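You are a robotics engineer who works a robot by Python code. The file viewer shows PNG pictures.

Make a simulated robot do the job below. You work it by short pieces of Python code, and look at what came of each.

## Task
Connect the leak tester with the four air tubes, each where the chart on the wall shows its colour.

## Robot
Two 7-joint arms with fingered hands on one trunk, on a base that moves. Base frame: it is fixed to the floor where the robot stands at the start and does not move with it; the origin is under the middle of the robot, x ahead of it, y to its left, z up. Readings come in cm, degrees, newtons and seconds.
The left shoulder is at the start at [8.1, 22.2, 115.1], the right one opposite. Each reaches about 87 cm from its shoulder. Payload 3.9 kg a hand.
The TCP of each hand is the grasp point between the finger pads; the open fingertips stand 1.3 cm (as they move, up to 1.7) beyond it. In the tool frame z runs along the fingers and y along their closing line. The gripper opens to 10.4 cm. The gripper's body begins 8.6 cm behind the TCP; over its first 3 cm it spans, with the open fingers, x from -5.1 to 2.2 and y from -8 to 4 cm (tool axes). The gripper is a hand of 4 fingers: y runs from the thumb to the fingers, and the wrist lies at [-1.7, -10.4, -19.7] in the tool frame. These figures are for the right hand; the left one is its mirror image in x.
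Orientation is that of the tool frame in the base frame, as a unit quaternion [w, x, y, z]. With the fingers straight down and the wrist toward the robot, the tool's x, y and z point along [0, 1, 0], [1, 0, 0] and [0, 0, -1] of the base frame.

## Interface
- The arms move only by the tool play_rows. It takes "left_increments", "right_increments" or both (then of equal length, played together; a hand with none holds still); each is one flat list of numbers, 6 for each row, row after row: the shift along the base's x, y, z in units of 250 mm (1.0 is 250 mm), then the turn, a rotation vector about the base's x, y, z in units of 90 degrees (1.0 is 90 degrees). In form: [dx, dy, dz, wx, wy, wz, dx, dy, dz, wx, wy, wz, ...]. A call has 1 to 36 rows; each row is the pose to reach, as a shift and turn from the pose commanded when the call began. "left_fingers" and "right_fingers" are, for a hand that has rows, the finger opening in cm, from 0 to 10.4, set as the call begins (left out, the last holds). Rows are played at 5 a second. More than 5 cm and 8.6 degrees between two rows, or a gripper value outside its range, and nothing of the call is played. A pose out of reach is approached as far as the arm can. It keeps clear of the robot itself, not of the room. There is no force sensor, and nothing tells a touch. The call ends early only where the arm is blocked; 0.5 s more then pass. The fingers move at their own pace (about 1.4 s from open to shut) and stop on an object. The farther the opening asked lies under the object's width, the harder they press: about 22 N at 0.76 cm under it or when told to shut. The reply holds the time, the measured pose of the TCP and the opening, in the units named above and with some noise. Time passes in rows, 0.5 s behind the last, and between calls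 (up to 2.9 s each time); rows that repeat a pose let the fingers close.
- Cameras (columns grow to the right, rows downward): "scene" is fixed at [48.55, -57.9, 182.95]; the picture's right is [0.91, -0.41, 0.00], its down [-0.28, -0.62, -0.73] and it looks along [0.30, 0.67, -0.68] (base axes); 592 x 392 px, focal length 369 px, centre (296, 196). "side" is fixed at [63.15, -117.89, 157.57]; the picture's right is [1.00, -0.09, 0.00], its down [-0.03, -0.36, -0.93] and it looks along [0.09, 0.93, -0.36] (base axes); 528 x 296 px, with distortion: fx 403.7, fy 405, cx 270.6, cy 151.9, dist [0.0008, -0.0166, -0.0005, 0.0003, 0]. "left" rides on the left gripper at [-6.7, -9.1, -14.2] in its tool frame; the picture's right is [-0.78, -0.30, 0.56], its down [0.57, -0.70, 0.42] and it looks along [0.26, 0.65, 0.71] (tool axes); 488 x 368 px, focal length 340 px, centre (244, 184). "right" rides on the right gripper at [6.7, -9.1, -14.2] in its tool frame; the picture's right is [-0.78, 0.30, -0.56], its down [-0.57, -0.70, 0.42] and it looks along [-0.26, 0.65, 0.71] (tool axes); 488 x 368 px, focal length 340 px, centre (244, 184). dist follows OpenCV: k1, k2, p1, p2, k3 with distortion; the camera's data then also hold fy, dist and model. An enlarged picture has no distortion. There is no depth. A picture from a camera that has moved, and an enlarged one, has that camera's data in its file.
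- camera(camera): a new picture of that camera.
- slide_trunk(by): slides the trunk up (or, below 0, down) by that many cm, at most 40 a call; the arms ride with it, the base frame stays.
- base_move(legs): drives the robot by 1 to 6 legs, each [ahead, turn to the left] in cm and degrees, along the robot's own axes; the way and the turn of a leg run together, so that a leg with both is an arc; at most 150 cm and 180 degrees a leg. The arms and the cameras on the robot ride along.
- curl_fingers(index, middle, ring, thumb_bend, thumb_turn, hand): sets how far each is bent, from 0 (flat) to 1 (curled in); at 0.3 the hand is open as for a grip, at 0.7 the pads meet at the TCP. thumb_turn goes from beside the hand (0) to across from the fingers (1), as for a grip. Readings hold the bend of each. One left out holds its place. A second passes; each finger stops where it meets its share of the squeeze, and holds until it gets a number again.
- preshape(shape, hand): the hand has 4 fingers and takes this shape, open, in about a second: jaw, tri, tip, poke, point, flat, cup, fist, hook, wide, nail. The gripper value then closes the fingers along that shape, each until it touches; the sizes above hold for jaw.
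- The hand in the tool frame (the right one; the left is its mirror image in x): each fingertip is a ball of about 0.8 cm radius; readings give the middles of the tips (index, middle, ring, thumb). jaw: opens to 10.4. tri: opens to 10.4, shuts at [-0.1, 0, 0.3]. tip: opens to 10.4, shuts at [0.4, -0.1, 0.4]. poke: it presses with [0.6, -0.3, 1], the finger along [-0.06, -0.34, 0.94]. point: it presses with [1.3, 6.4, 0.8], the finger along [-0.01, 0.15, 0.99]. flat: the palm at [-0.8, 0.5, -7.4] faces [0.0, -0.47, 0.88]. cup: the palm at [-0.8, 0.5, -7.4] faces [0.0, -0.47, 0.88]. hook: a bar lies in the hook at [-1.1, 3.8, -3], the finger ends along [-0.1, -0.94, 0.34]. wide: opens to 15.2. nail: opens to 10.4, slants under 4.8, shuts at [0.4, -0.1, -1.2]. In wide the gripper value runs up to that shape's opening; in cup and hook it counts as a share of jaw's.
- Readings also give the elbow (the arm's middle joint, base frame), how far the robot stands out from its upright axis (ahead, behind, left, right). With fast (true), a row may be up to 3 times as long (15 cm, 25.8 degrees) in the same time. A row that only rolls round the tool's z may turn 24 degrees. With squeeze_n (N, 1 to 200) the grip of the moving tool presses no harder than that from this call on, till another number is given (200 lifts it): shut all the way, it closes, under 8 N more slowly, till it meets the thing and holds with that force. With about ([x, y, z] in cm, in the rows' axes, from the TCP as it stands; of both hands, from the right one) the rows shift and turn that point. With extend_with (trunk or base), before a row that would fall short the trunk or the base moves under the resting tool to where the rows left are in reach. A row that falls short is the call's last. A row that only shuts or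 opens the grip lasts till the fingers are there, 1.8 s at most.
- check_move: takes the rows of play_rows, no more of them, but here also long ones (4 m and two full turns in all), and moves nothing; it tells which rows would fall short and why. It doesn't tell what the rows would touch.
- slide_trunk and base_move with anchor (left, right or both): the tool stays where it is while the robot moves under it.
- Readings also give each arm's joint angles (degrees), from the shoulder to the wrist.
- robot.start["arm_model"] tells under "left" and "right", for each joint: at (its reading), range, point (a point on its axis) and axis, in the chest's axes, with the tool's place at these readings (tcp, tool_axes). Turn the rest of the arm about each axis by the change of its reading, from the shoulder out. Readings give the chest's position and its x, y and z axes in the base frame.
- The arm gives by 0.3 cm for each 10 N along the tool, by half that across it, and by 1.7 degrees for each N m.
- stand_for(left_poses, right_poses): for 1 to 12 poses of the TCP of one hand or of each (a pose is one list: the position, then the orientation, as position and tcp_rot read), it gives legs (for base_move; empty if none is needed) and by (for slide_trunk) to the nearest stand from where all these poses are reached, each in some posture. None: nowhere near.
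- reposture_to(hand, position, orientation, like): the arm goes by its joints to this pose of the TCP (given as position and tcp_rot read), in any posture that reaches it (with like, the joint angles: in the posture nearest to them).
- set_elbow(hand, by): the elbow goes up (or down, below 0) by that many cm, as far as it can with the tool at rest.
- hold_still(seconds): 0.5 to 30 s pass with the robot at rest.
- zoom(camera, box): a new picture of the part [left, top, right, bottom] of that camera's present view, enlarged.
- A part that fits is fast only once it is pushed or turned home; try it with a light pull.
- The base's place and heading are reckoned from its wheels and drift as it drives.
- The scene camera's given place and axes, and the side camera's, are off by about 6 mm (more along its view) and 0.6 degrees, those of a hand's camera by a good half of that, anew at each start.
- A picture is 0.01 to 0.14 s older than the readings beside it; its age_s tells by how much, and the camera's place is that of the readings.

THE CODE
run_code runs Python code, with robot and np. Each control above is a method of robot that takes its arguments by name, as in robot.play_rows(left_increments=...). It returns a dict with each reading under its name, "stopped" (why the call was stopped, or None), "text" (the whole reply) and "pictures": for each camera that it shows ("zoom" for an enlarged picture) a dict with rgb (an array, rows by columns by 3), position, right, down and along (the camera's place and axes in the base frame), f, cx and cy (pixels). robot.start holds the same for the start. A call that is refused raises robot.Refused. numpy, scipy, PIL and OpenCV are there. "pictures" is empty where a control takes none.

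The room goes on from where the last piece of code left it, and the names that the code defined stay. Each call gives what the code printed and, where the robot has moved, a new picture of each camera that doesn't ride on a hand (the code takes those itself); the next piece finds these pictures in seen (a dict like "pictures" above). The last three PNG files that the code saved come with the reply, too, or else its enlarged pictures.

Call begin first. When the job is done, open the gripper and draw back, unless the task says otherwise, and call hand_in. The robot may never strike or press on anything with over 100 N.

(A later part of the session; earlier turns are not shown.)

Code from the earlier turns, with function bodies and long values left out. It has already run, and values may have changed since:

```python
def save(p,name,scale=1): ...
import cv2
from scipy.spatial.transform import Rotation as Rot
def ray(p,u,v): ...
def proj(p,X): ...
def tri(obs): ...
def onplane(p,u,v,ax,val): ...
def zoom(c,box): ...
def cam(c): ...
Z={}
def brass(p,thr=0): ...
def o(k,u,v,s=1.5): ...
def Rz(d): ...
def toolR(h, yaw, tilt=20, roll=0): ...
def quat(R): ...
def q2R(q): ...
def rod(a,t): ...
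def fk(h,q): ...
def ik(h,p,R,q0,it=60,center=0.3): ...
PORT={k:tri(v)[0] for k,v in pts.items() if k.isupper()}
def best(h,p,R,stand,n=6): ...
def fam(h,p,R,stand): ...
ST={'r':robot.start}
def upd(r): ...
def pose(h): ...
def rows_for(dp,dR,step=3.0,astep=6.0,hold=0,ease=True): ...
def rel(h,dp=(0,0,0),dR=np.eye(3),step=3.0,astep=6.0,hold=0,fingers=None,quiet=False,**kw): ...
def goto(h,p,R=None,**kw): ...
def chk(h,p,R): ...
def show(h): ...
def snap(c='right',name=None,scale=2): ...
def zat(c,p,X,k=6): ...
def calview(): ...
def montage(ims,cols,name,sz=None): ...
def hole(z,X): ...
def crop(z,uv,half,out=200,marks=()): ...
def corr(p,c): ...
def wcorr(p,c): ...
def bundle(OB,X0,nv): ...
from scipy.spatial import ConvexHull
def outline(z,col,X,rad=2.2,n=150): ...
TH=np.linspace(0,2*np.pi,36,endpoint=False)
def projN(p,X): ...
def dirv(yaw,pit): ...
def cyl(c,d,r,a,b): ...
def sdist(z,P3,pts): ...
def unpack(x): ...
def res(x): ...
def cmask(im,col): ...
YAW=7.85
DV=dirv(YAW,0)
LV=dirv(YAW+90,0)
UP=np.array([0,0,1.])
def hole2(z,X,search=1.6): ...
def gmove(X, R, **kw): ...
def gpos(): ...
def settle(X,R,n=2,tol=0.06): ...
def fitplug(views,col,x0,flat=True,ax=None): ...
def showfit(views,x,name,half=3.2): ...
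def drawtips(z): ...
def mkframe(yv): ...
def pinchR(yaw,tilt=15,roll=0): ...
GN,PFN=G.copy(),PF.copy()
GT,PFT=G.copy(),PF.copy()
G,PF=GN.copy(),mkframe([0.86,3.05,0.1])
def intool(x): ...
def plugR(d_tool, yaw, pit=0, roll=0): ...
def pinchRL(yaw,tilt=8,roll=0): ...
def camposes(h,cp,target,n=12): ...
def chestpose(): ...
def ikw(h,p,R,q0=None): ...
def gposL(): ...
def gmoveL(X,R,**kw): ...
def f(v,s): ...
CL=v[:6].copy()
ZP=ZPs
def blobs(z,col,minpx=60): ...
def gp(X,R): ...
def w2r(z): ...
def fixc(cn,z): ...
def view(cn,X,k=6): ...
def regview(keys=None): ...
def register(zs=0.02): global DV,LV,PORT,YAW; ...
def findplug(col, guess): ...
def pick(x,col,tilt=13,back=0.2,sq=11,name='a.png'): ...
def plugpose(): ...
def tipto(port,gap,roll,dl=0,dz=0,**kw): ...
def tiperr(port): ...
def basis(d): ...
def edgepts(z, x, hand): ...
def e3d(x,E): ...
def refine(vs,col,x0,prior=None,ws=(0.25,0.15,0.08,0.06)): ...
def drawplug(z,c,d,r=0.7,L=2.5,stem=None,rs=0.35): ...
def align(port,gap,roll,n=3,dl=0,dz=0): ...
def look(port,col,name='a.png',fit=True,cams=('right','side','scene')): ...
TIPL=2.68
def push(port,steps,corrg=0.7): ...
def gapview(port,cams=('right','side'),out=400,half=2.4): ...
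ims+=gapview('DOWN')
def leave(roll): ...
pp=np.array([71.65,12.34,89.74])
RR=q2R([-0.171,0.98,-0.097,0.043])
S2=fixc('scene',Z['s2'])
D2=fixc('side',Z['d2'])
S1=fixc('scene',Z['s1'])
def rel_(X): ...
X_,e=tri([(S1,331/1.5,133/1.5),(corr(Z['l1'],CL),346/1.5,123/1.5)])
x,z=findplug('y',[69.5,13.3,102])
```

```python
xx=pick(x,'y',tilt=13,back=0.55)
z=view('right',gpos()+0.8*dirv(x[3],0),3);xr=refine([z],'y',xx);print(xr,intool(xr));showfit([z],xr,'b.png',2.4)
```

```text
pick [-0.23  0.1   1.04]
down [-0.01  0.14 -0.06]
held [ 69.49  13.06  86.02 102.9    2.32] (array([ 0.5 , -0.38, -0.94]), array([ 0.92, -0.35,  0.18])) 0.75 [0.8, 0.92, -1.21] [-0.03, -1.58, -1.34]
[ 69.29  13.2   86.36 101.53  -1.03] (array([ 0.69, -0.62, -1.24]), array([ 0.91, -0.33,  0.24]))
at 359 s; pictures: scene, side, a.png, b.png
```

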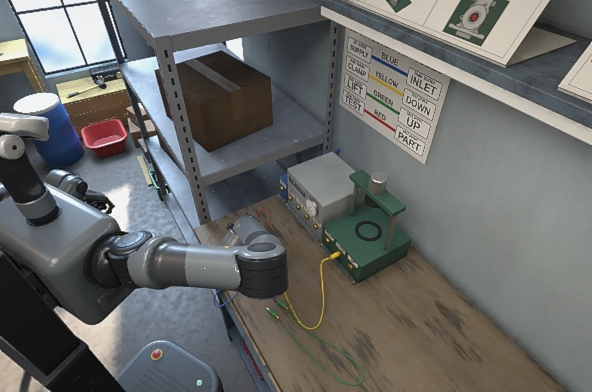

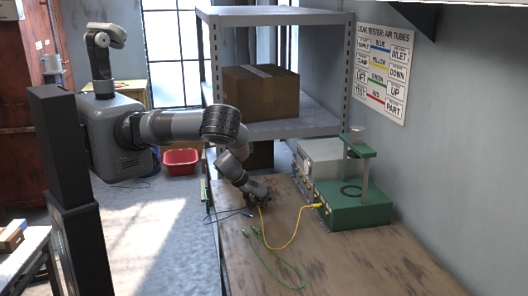

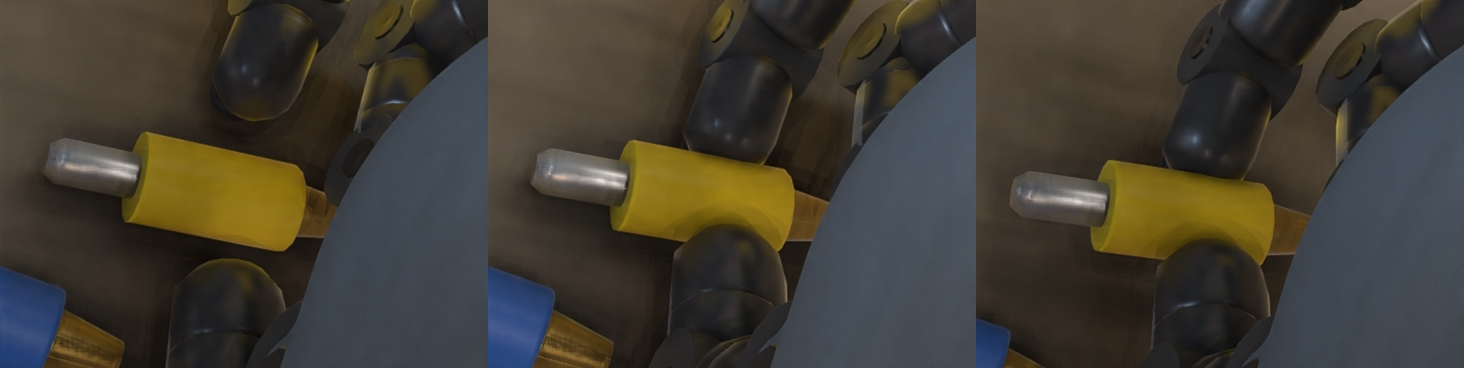

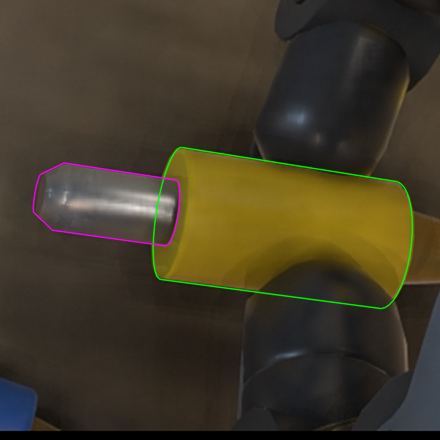

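```python
cT,dT=intool(xr)
rel('right',[2,0,5],step=1,quiet=True)
gmove([78,18,92],plugR(dT,45,0,5),step=1.5,astep=4,quiet=True)
tipto('CLAMP',6,10,dz=1.5,step=1.5,astep=4,quiet=True);tipto('CLAMP',3,10,step=1,hold=2);print(tiperr('CLAMP'))
x=look('CLAMP','y');print(intool(x));snap(name='b.png',scale=1.5);save(view('side',gpos()+[0,0,9],4),'c.png',2)
```

```text
right t 368.1 p [81.07, 27.9, 87.71] q [-0.092, 0.984, -0.11, 0.105] w 0.72 J [81.6, 48.2, -93.0, 61.9, -92.0, 94.5, -7.6] elb [65.99, 5.0, 120.0]
[-3.01  0.07  0.11 -0.18  0.36]
seen tip [-2.76 -0.06  0.18 -1.24  3.1 ] model [-3.01  0.07  0.11 -0.18  0.36]
(array([ 0.93, -0.61, -1.14]), array([ 0.93, -0.32,  0.19]))
at 368 s; pictures: scene, side, a.png, b.png, c.png
```

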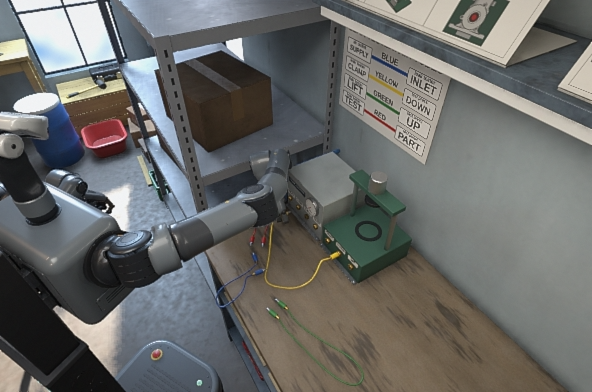

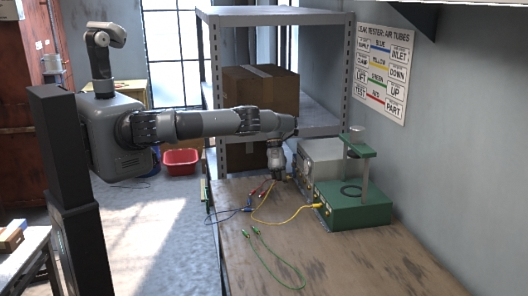

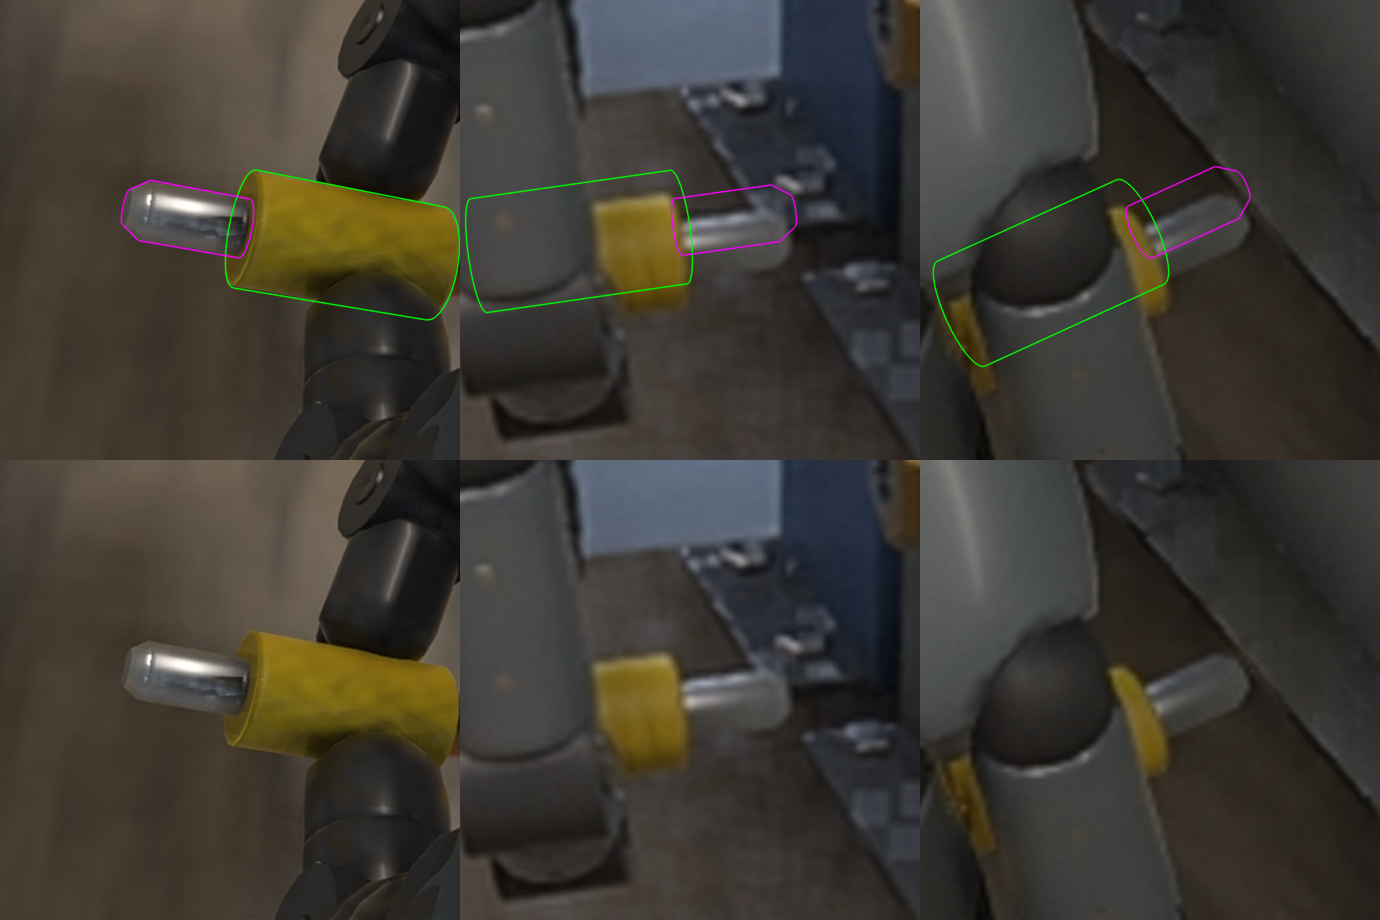

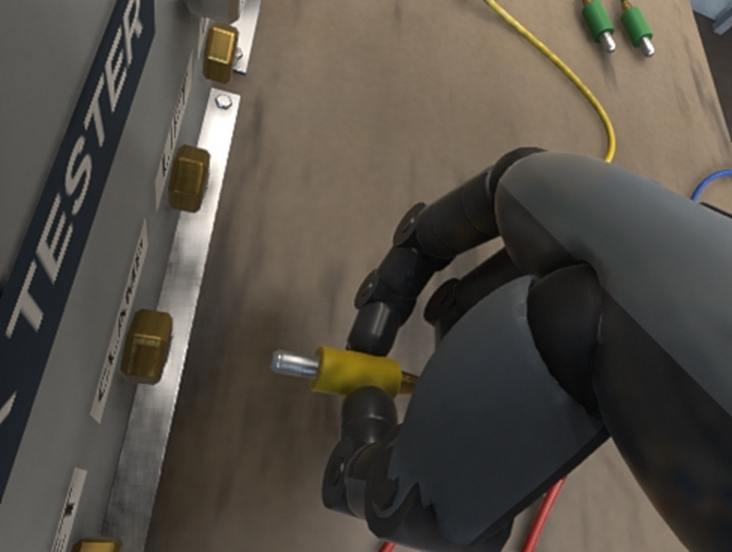

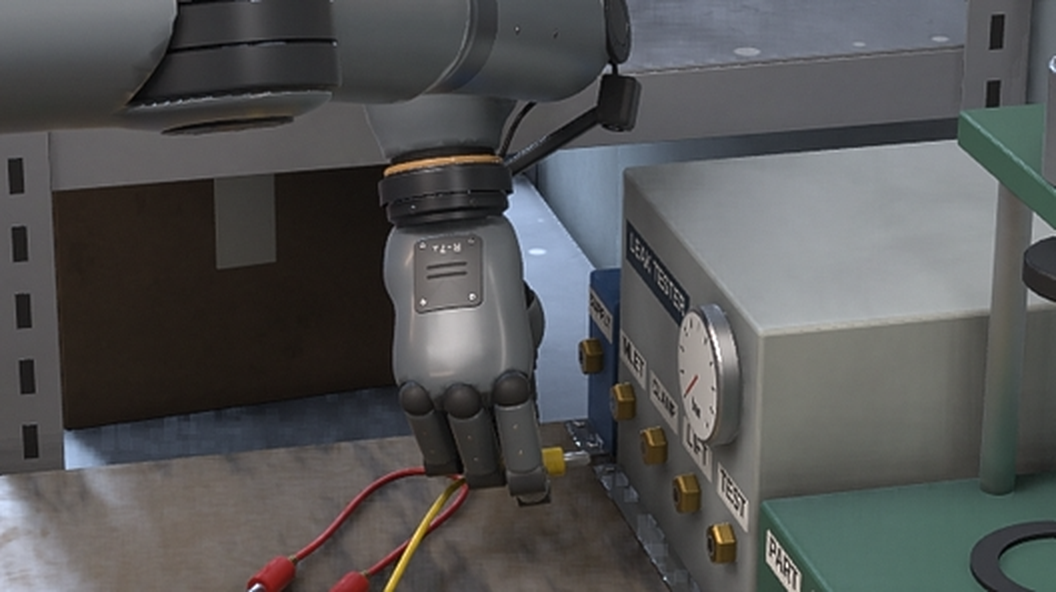

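```python
def multifit(vs,col,x0):
    # slide along the hand camera's ray to match the fixed views, then refine
    x=refine(vs[:1],col,x0);ry=x[:3]-vs[0]['position'];ry/=np.linalg.norm(ry);best_=None
    for t in np.arange(-0.5,0.61,0.04):
        y=x.copy();y[:3]+=t*ry;s=0
        for z in vs[1:]:
            m=cmask(z['rgb'],col);mm=np.zeros_like(m);q=projN(z,cyl(y[:3],dirv(*y[3:]),0.7,0.2,1.3));cv2.fillConvexPoly(mm,((q[ConvexHull(q).vertices]-0.5)*16).astype(np.int32),1,8,4);s+=(m&mm).sum()
        s=s-abs(t)*5
        if best_ is None or s>best_[0]:best_=(s,t,y)
    y=best_[2];print('ray shift',best_[1])
    c=np.array(vs[0]['position']);v0=dict(vs[0]);v0['position']=c+best_[1]*ry   # size cue of the hand camera is not trusted for depth
    return refine([v0]+list(vs[1:]),col,y,prior=(y,np.array([0.15,0.15,0.15,4,4])),ws=(0.12,0.08,0.06))
def look(port,col,name='a.png',fit=True,cams=('right','side','scene'),half=2.8,ctr=1.4):
    x0=plugpose();vs=[view(c,x0[:3]+ctr*DV,2.4 if c=='right' else 6) for c in cams];x=multifit(vs,col,x0) if fit else x0
    ims=[]
    for z in vs:
        zz=dict(z);sc=z['f']/((x[:3]-z['position'])@z['along']);out=460;s=out/(2*half*sc);uv=proj(z,x[:3]+ctr*DV)
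        zz['rgb']=crop(z,uv,half*sc,out);zz['f']=z['f']*s;zz['cx']=(z['cx']-uv[0])*s+out/2;zz['cy']=(z['cy']-uv[1])*s+out/2
        im=drawplug(zz,x[:3],dirv(*x[3:]));q=projN(zz,PORT[port]+0.43*(np.cos(TH)[:,None]*LV+np.sin(TH)[:,None]*UP))
        cv2.polylines(im,[((q-0.5)*16).astype(np.int32)],True,(0,255,255),1,cv2.LINE_AA,4);ims.append((im,zz['rgb']))
    montage([i[0] for i in ims]+[i[1] for i in ims],len(ims),name)
    t=x[:3]+TIPL*dirv(*x[3:])-PORT[port];print('seen tip',np.array([t@DV,t@LV,t[2],x[3]-YAW,x[4]]),'model',tiperr(port),'in tool',intool(x));return x
x=look('CLAMP','y',half=4,ctr=2.8)
```

```text
ray shift -0.02000000000000024
seen tip [-2.84 -0.16 -0.17 -1.9   0.88] model [-3.01  0.07  0.11 -0.18  0.36] in tool (array([ 0.84, -0.47, -0.93]), array([ 0.93, -0.3 ,  0.23]))
at 368 s; pictures: a.png
```

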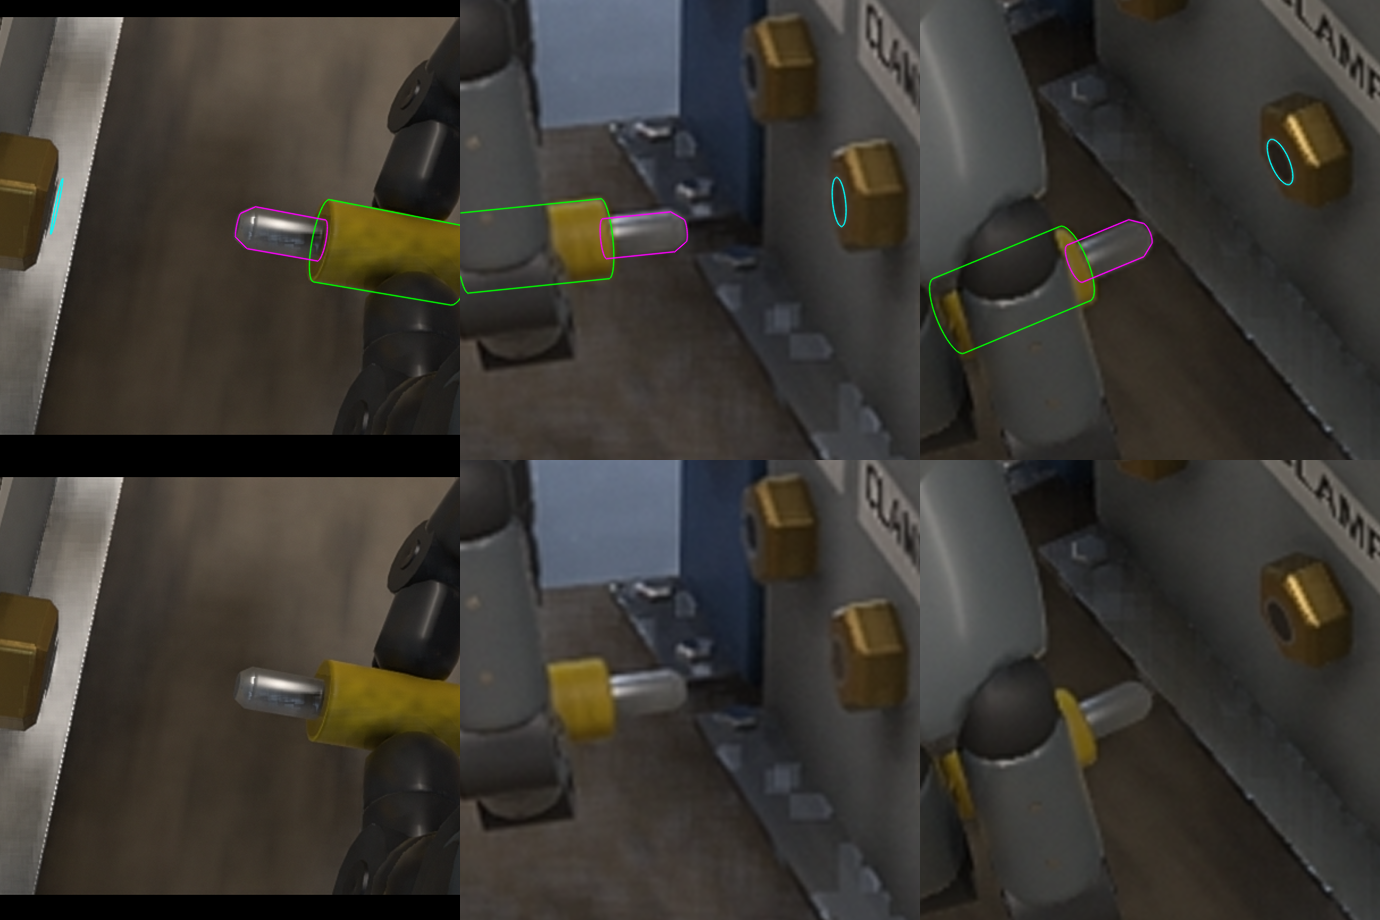

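```python
cT,dT=intool(x);align('CLAMP',1.1,10);x=look('CLAMP','y',half=3,ctr=1.9)
```

```text
tip [-1.07 -0.11 -0.08 -0.14 -0.17]
ray shift 0.05999999999999972
seen tip [-1.15  0.   -0.09 -0.17  0.18] model [-1.07 -0.11 -0.08 -0.14 -0.17] in tool (array([ 0.73, -0.55, -0.91]), array([ 0.93, -0.3 ,  0.22]))
at 370 s; pictures: scene, side, a.png
```

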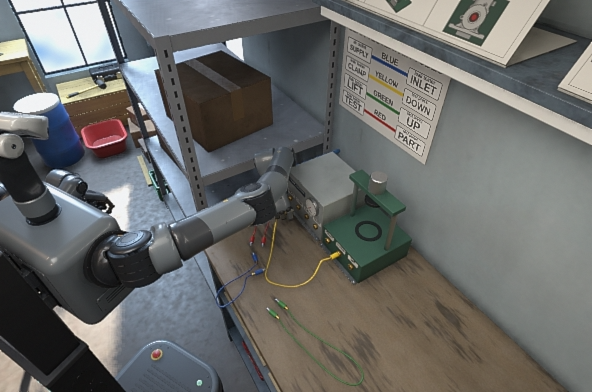

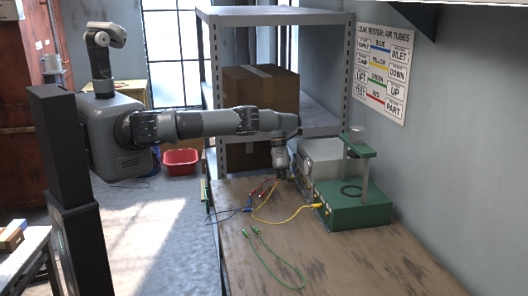

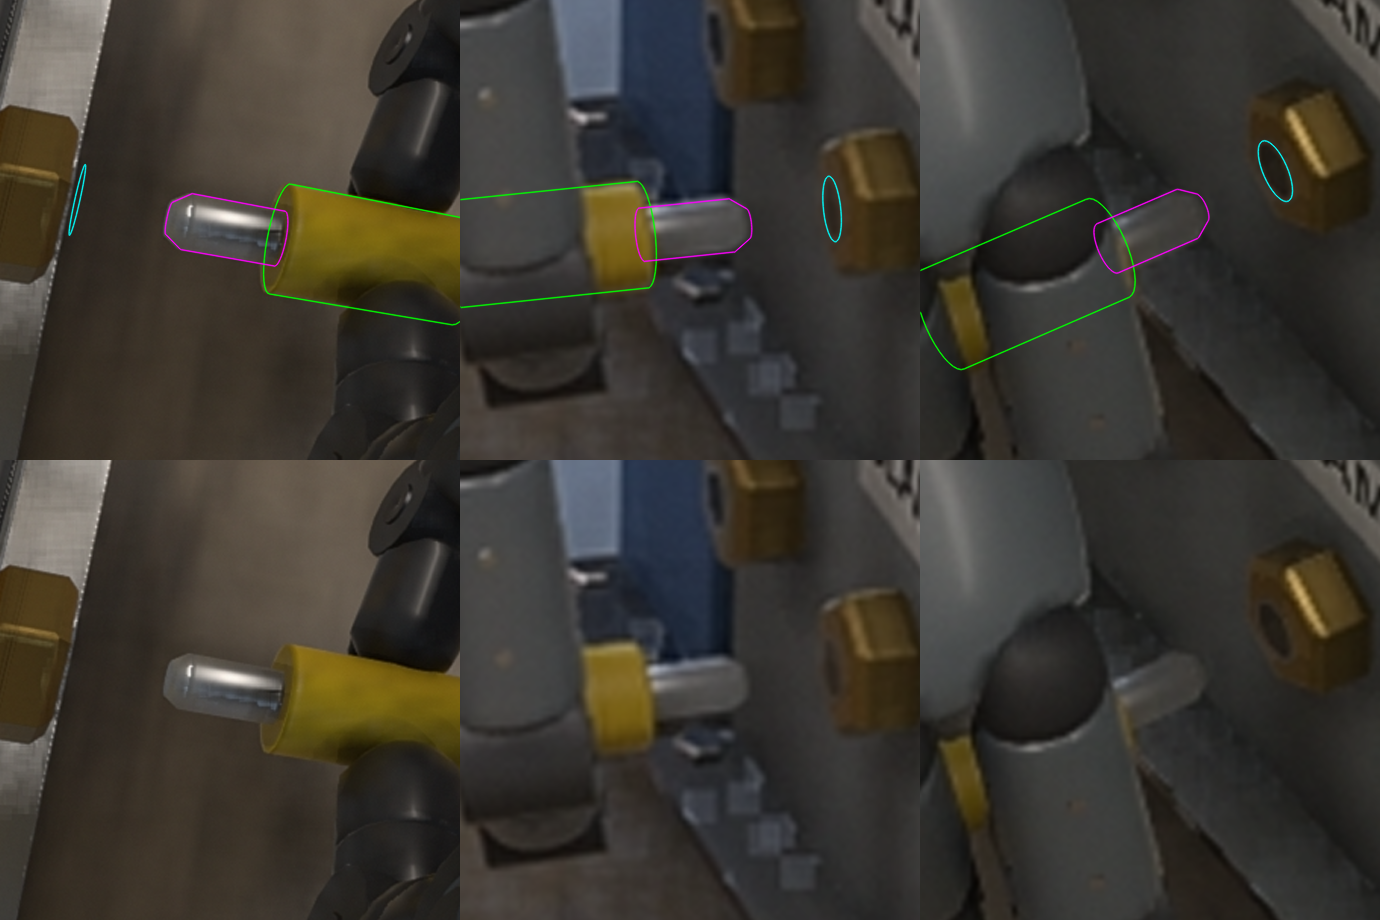

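```python
def seen_err(port,x):
    t=x[:3]+TIPL*dirv(*x[3:])-PORT[port];return np.array([t@DV,t@LV,t[2]])
def enter(port,x,depth=0.7):
    global cT,dT
    cT,dT=intool(x);e=seen_err(port,x)
    rel('right',-e[1]*LV-e[2]*UP+(-e[0]-0.3)*DV,step=0.4,quiet=True);print(tiperr(port));ims=gapview(port,('side','scene'))
    rel('right',(0.3+depth)*DV,step=0.2,quiet=True);print(tiperr(port),ST['r']['right_fingertips'][0],ST['r']['right_fingertips'][3]);ims+=gapview(port,('side','scene'))
    montage(ims,4,'a.png')
enter('CLAMP',x)
```

```text
[-0.28  0.04 -0.22 -0.17  0.18]
[ 0.51  0.13 -0.13 -0.17  0.18] [0.8, 0.92, -1.21] [0.05, -1.54, -1.25]
at 372 s; pictures: scene, side, a.png
```

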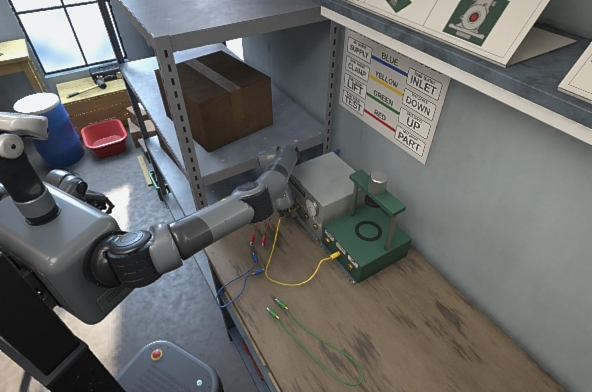

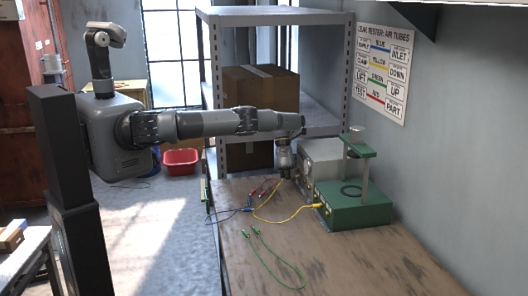

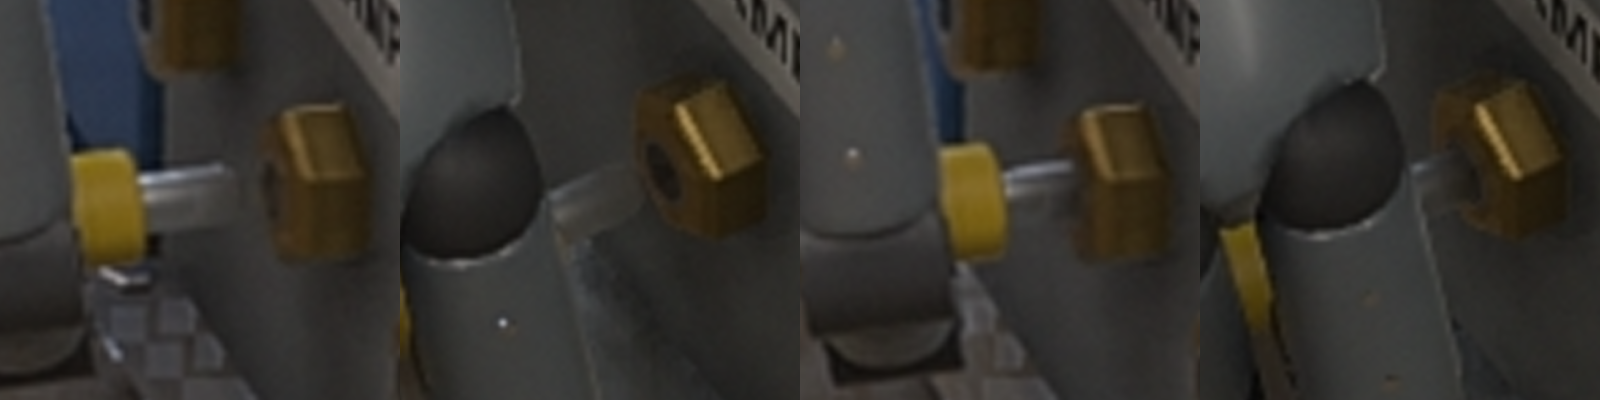

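```python
def press(port,steps,sq=15,cams=('side','scene'),dz=0):
    rel('right',dz*UP,fingers=0,hold=2,squeeze_n=sq,quiet=True);ims=[]
    for s in steps:
        r=rel('right',s*DV,step=0.2,quiet=True);print('push',s,tiperr(port),r['right_gripper_width'],r['right_fingertips'][0],r['right_fingertips'][3]);ims+=gapview(port,cams)
        if r.get('stopped'):break
    n=len(cams);montage(sum([ims[i::n] for i in range(n)],[]),len(ims)//n,'a.png')
press('CLAMP',[0.7,0.35,0.3],dz=0.1)
```

```text
push 0.7 [ 1.06  0.07 -0.04 -0.17  0.18] 0.68 [0.8, 0.92, -1.21] [-0.16, -1.42, -1.45]
push 0.35 [ 1.35  0.2  -0.05 -0.17  0.18] 0.68 [0.8, 0.92, -1.21] [-0.11, -1.34, -1.44]
push 0.3 [ 1.53  0.12  0.03 -0.17  0.18] 0.64 [0.8, 0.92, -1.21] [-0.19, -1.3, -1.42]
at 376 s; pictures: scene, side, a.png
```

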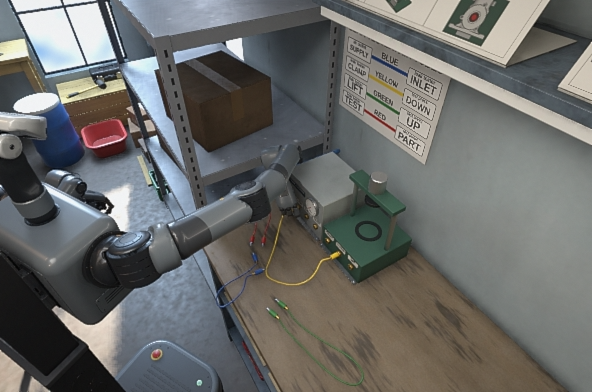

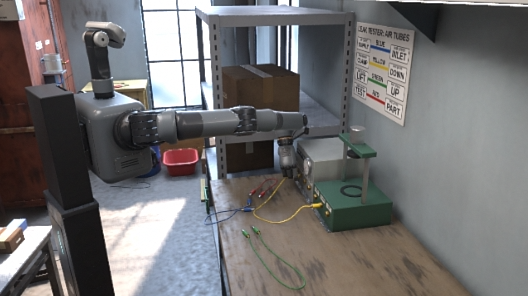

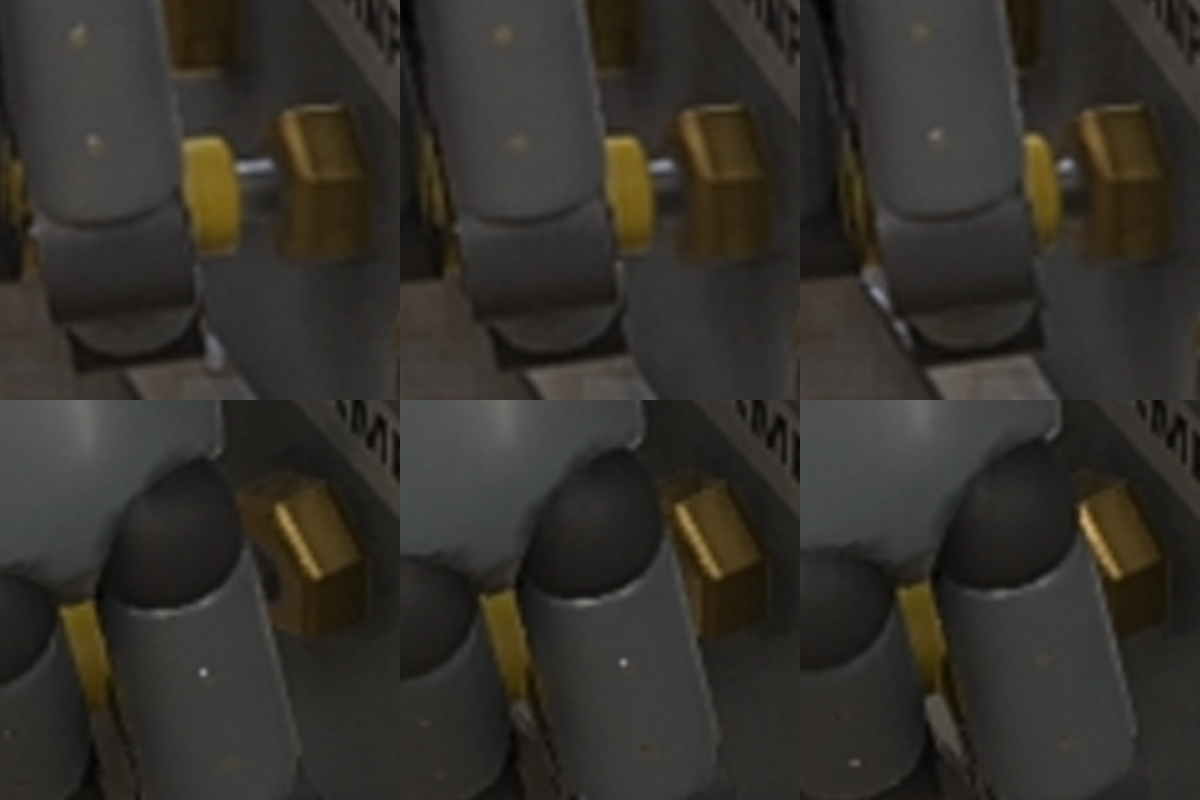

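```python
press('CLAMP',[0.25,0.15])
```

```text
push 0.25 [ 1.82 -0.01 -0.   -0.17  0.18] 0.63 [0.8, 0.92, -1.21] [-0.01, -1.33, -1.38]
push 0.15 [ 1.86 -0.01  0.02 -0.04  0.08] 0.62 [0.8, 0.92, -1.21] [-0.01, -1.33, -1.38]
at 377 s; pictures: scene, side, a.png
```

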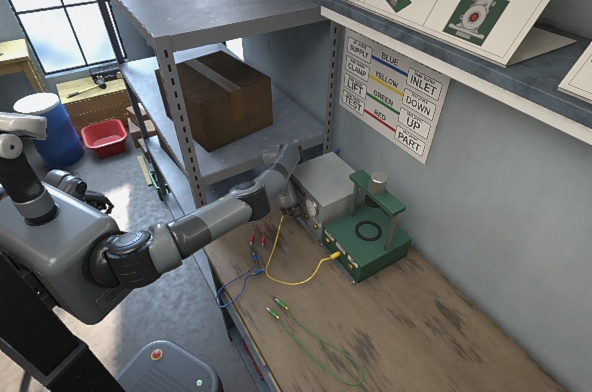

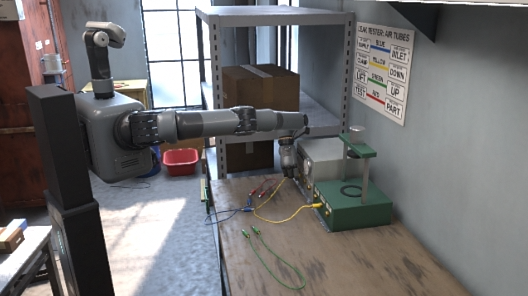

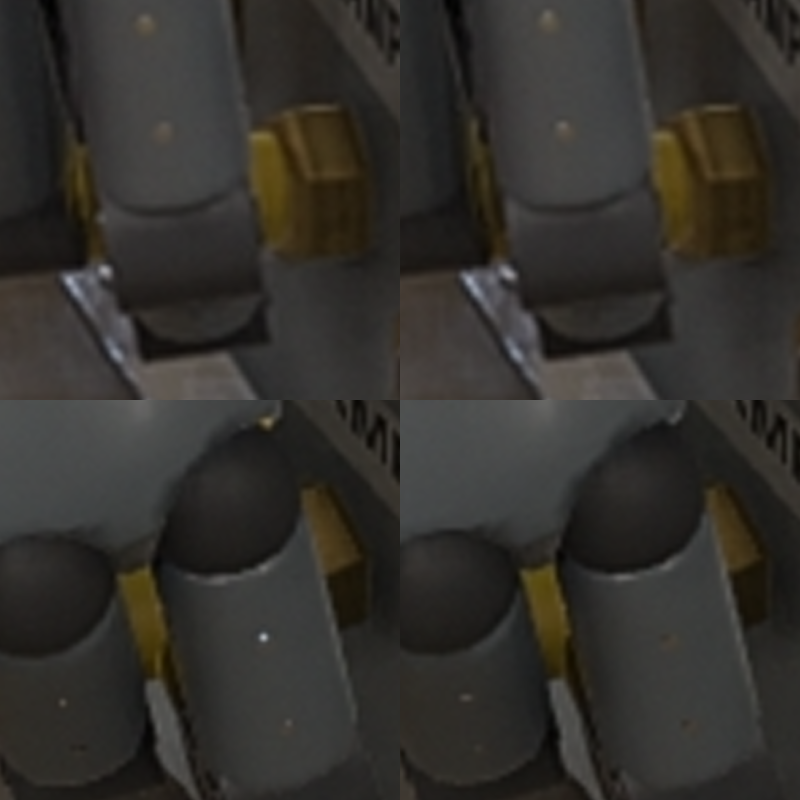

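```python
def finish(port,roll,pull=1.0,w=2.2):
    rel('right',-pull*DV,step=0.25,quiet=True);print('pulled',tiperr(port));ims=gapview(port,('side','scene'))
    rel('right',0.15*DV,quiet=True);rel('right',fingers=w,hold=5,quiet=True);leave(roll);ims+=gapview(port,('side','scene'));montage(ims,4,'a.png')
finish('CLAMP',10)
gmove([74,14,99],pinchR(50,15),fingers=2.7,hold=1)
save(view('side',np.array([72,16,85.]),3.5),'b.png',2);snap(name='c.png')
```

```text
pulled [ 1.68  0.11  0.1  -0.12  0.29]
right t 386.3 p [74.19, 14.21, 97.46] q [-0.057, 0.948, 0.289, 0.119] w 2.65 J [92.0, 89.7, -95.3, 121.5, -111.5, 94.1, -31.4] elb [62.16, -13.83, 128.42]
at 386 s; pictures: scene, side, a.png, b.png, c.png
```

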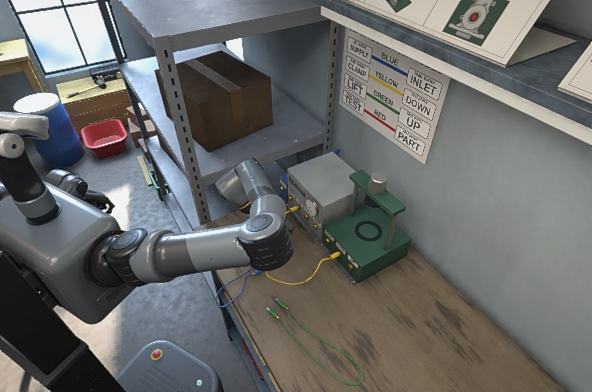

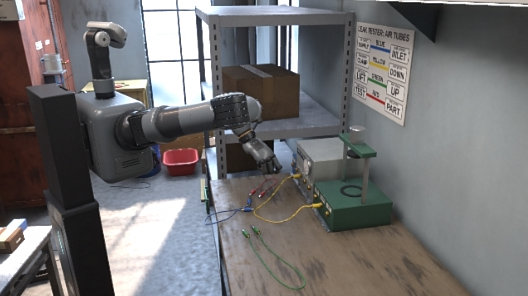

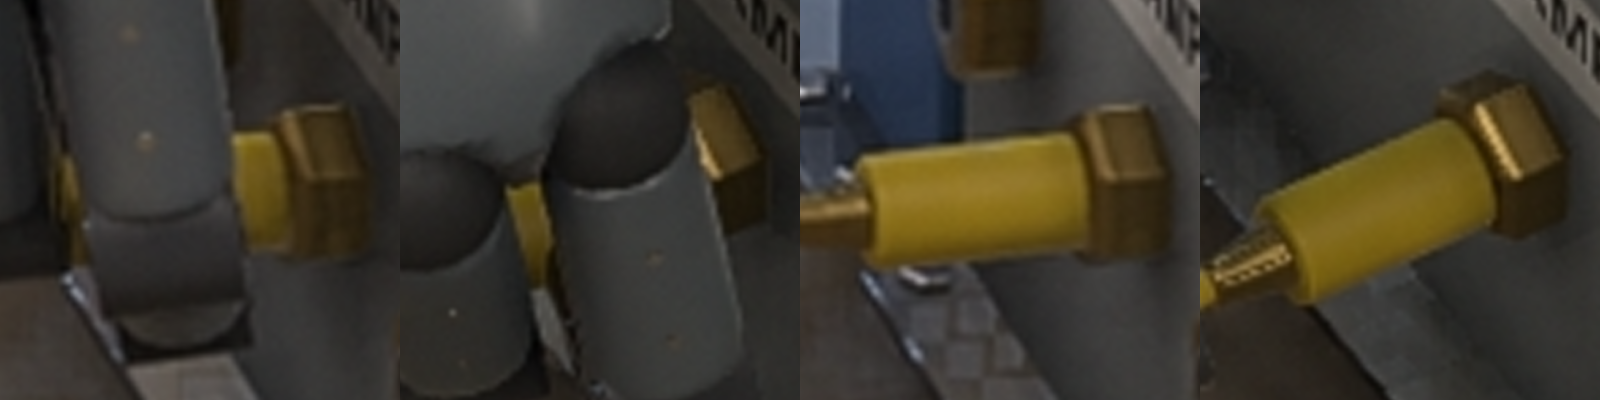

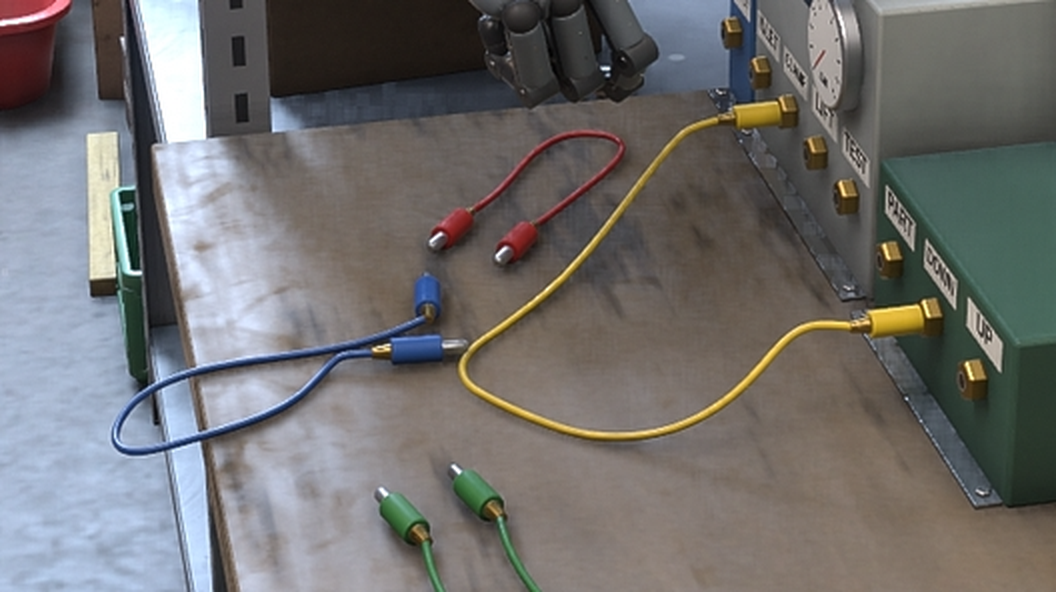

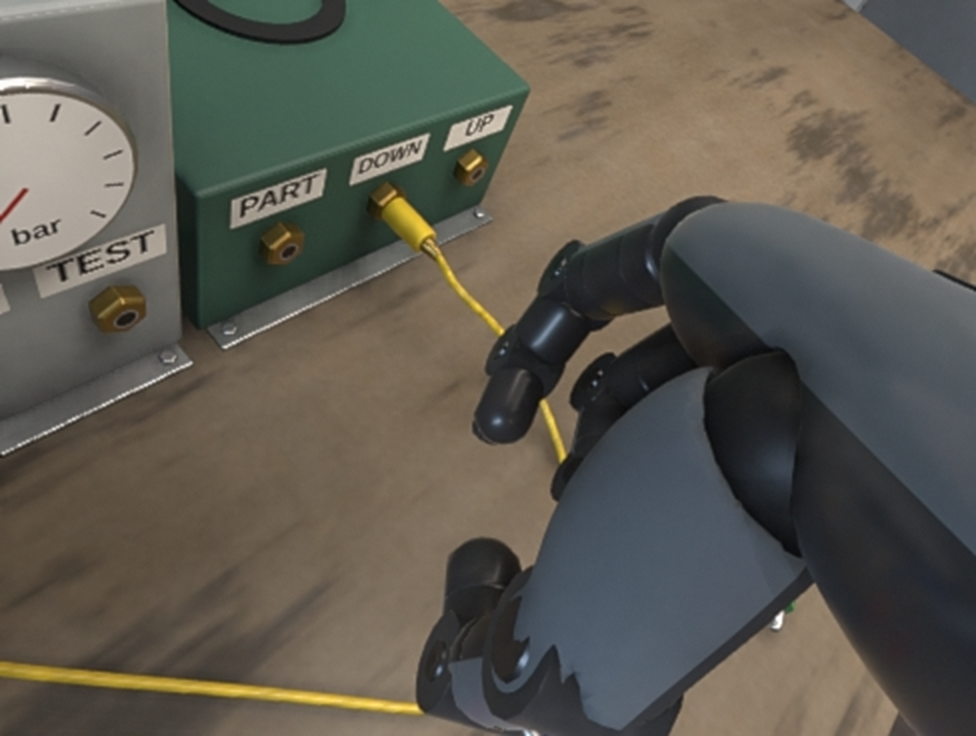

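```python
chk('right',np.array([66.5,15,92])-pinchR(88,10)@G,pinchR(88,10))
gmove([67,14.5,92],pinchR(88,10),hold=1)
x,z=findplug('b',[66.8,17.5,88]);x=refine([z],'b',x,prior=(x,np.array([0.3,0.3,0.01,5,0.2])));print(x);showfit([z],x,'a.png');p=snap(name='b.png')
zs=view('side',np.array([66,13,85.]),6);xa=fitplug([zs],'b',[65.7,11.5,ZP,0,0]);print('A',xa)
```

```text
every row is in reach
right fingertips at the last pose, as now bent (base frame): [[68.4, 14.6, 92.0], [65.4, 12.8, 95.2], [64.4, 11.0, 95.6], [64.1, 15.1, 92.2]]
right t 388.1 p [66.74, 14.13, 90.94] q [-0.056, 0.804, 0.588, 0.064] w 2.65 J [90.0, 96.4, -104.5, 139.5, -129.9, 76.8, -51.1] elb [60.31, -16.93, 127.75]
[66.59 16.37 84.82 88.71 -0.07]
A [65.98 11.29 84.82  1.87  0.01]
at 388 s; pictures: scene, side, a.png, b.png
```

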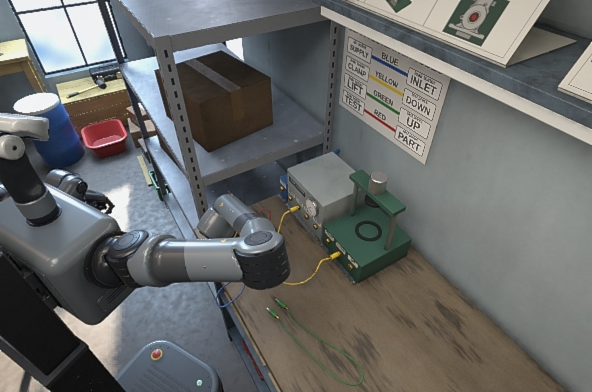

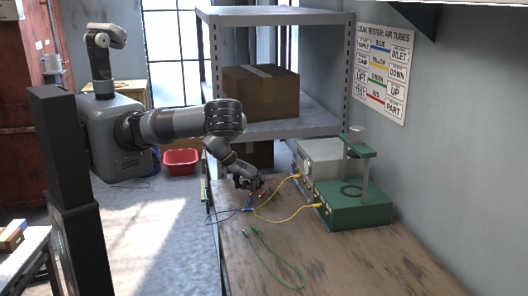

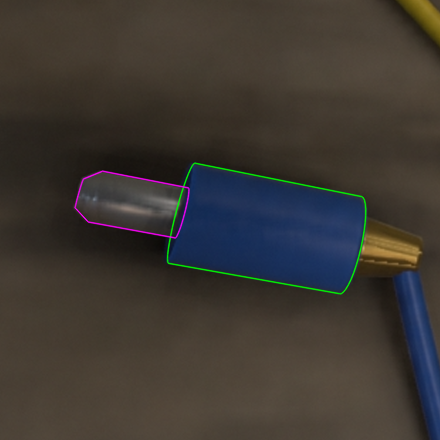

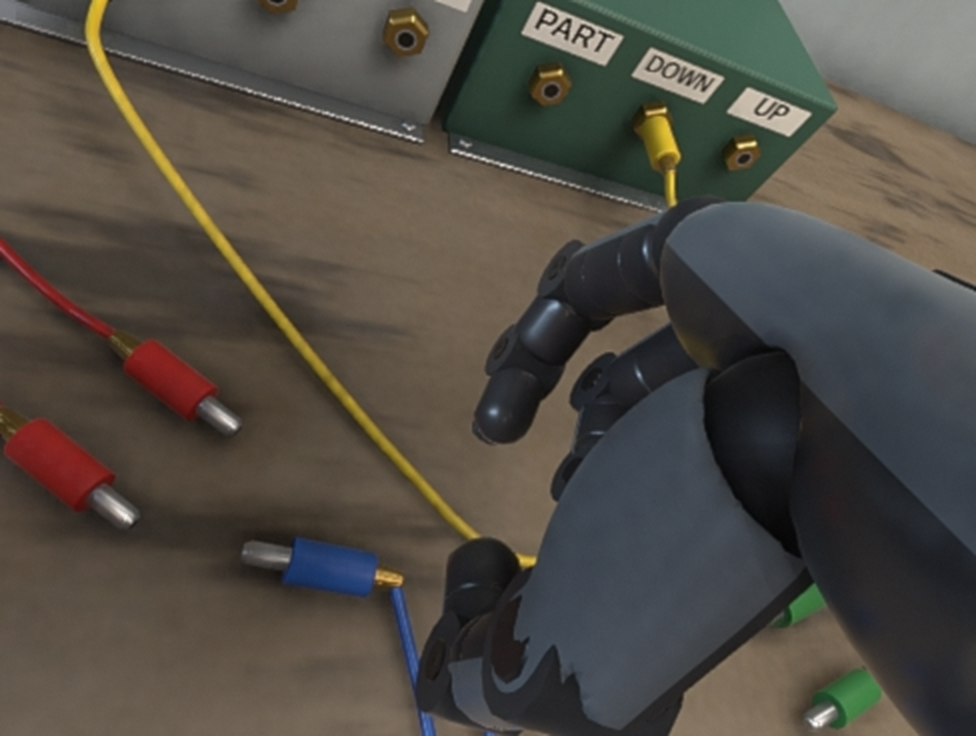

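```python
PFN=PF.copy()
def shape(s,w=2.7):
    global G,PF
    upd(robot.preshape(shape=s,hand='right'));G,PF=(GT.copy(),PFT.copy()) if s=='tip' else (GN.copy(),PFN.copy())
    r=rel('right',fingers=w,hold=3,quiet=True);print(s,r['right_gripper_width'],r['right_fingertips'][0],r['right_fingertips'][3])
xb=x.copy()
gmove([68,12,96],pinchR(60,15),quiet=True)
shape('tip',2.5)
R=pinchR(2,18);chk('right',np.array([66,11.3,90])-R@G,R)
gmove([66,11.3,90],R,hold=1)
x,z=findplug('b',[66,11.3,2]);print(x);showfit([z],x,'a.png');p=snap(name='b.png')
```

```text
tip 2.47 [0.78, 1.9, 0.34] [0.01, -2.08, 0.34]
every row is in reach
right fingertips at the last pose, as now bent (base frame): [[65.9, 9.2, 90.0], [63.1, 12.0, 94.3], [61.2, 12.8, 94.5], [66.1, 13.3, 90.1]]
right t 395.3 p [65.49, 11.26, 90.31] q [-0.01, 0.979, -0.126, 0.161] w 2.47 J [81.2, 75.5, -96.9, 116.3, -95.3, 102.0, 24.5] elb [65.28, -8.29, 124.11]
[65.76 11.08 84.82  2.72 -0.02]
at 395 s; pictures: scene, side, a.png, b.png
```

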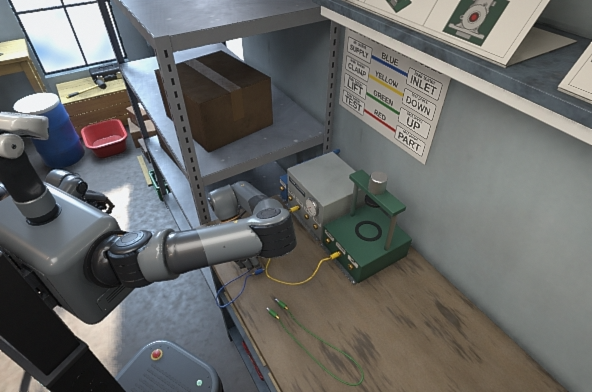

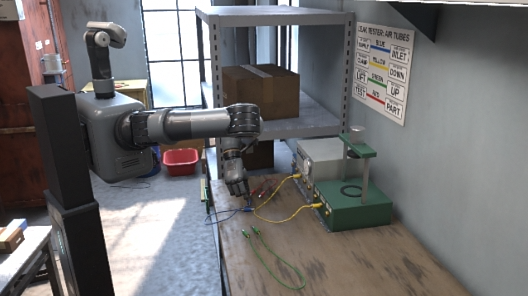

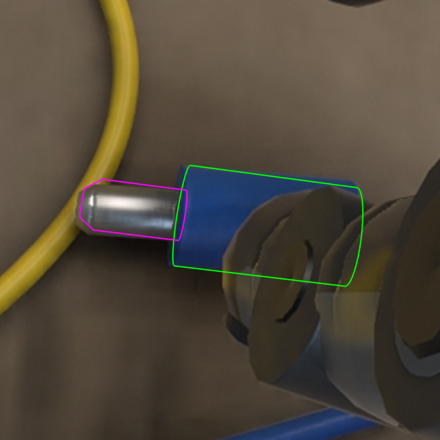

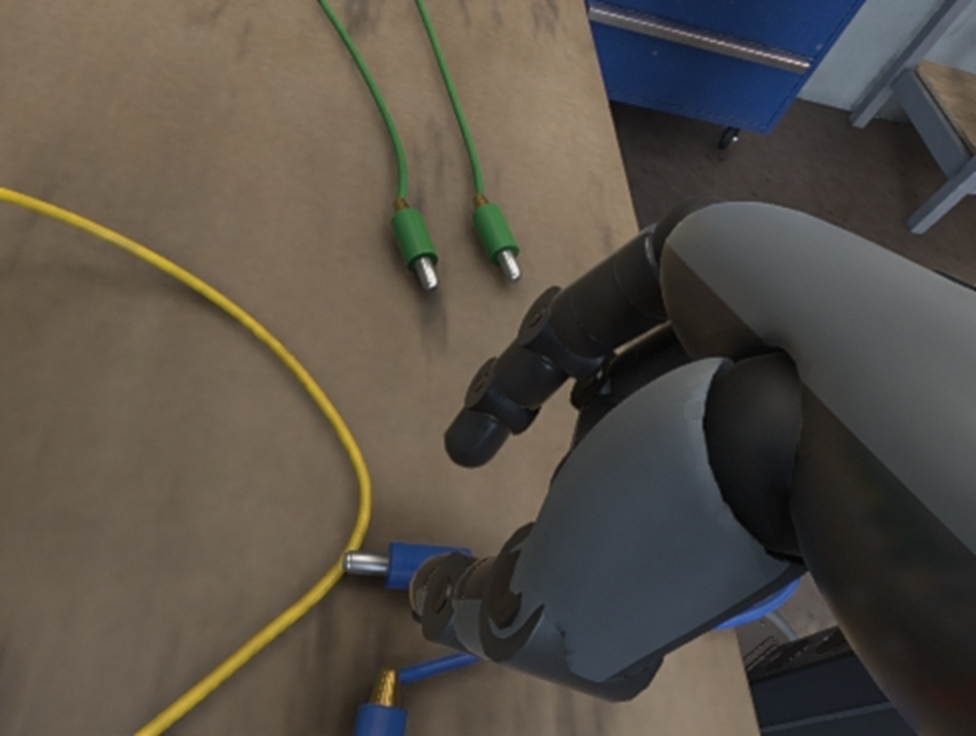

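```python
def tipgrab(x,hyaw,tilt):
    R=pinchR(hyaw,tilt);Xg=np.array([x[0],x[1],85.25])
    gmove(Xg+[0,0,1.6],R,step=1,hold=1,quiet=True);gmove(Xg+[0,0,1.2],R,step=1,hold=1,quiet=True)
    rel('right',Xg+[0,0,0.4]-gpos(),step=0.5,quiet=True,hold=1);e=Xg-gpos();rel('right',e+[0,0,-0.15],quiet=True,hold=1);print('down',gpos()-Xg)
    r=rel('right',fingers=0,hold=7,squeeze_n=4,quiet=True);print(r['right_gripper_width'],r['right_fingertips'][0],r['right_fingertips'][3])
    rel('right',[0,0,0.9],step=0.4,quiet=True);return view('right',gpos(),3)
def tipdrop(w=2.6):
    rel('right',[0,0,85.3-gpos()[2]],step=0.4,quiet=True);v=view('right',gpos(),3);rel('right',fingers=w,hold=4,quiet=True);rel('right',[0,0,4],step=1,quiet=True);return v
v1=tipgrab(x,x[3],18)
gmove([65.5,6,86.1],pinchR(2,18),step=0.8,quiet=True)
v2=tipdrop();rel('right',[2,3,6],quiet=True)
montage([v1['rgb'],v2['rgb']],2,'a.png');save(view('side',np.array([66,14,85.]),4),'b.png',2)
```

```text
down [-0.   -0.15 -0.16]
0.67 [0.78, 1.03, 0.42] [-0.18, -1.3, 0.27]
at 409 s; pictures: scene, side, a.png, b.png
```

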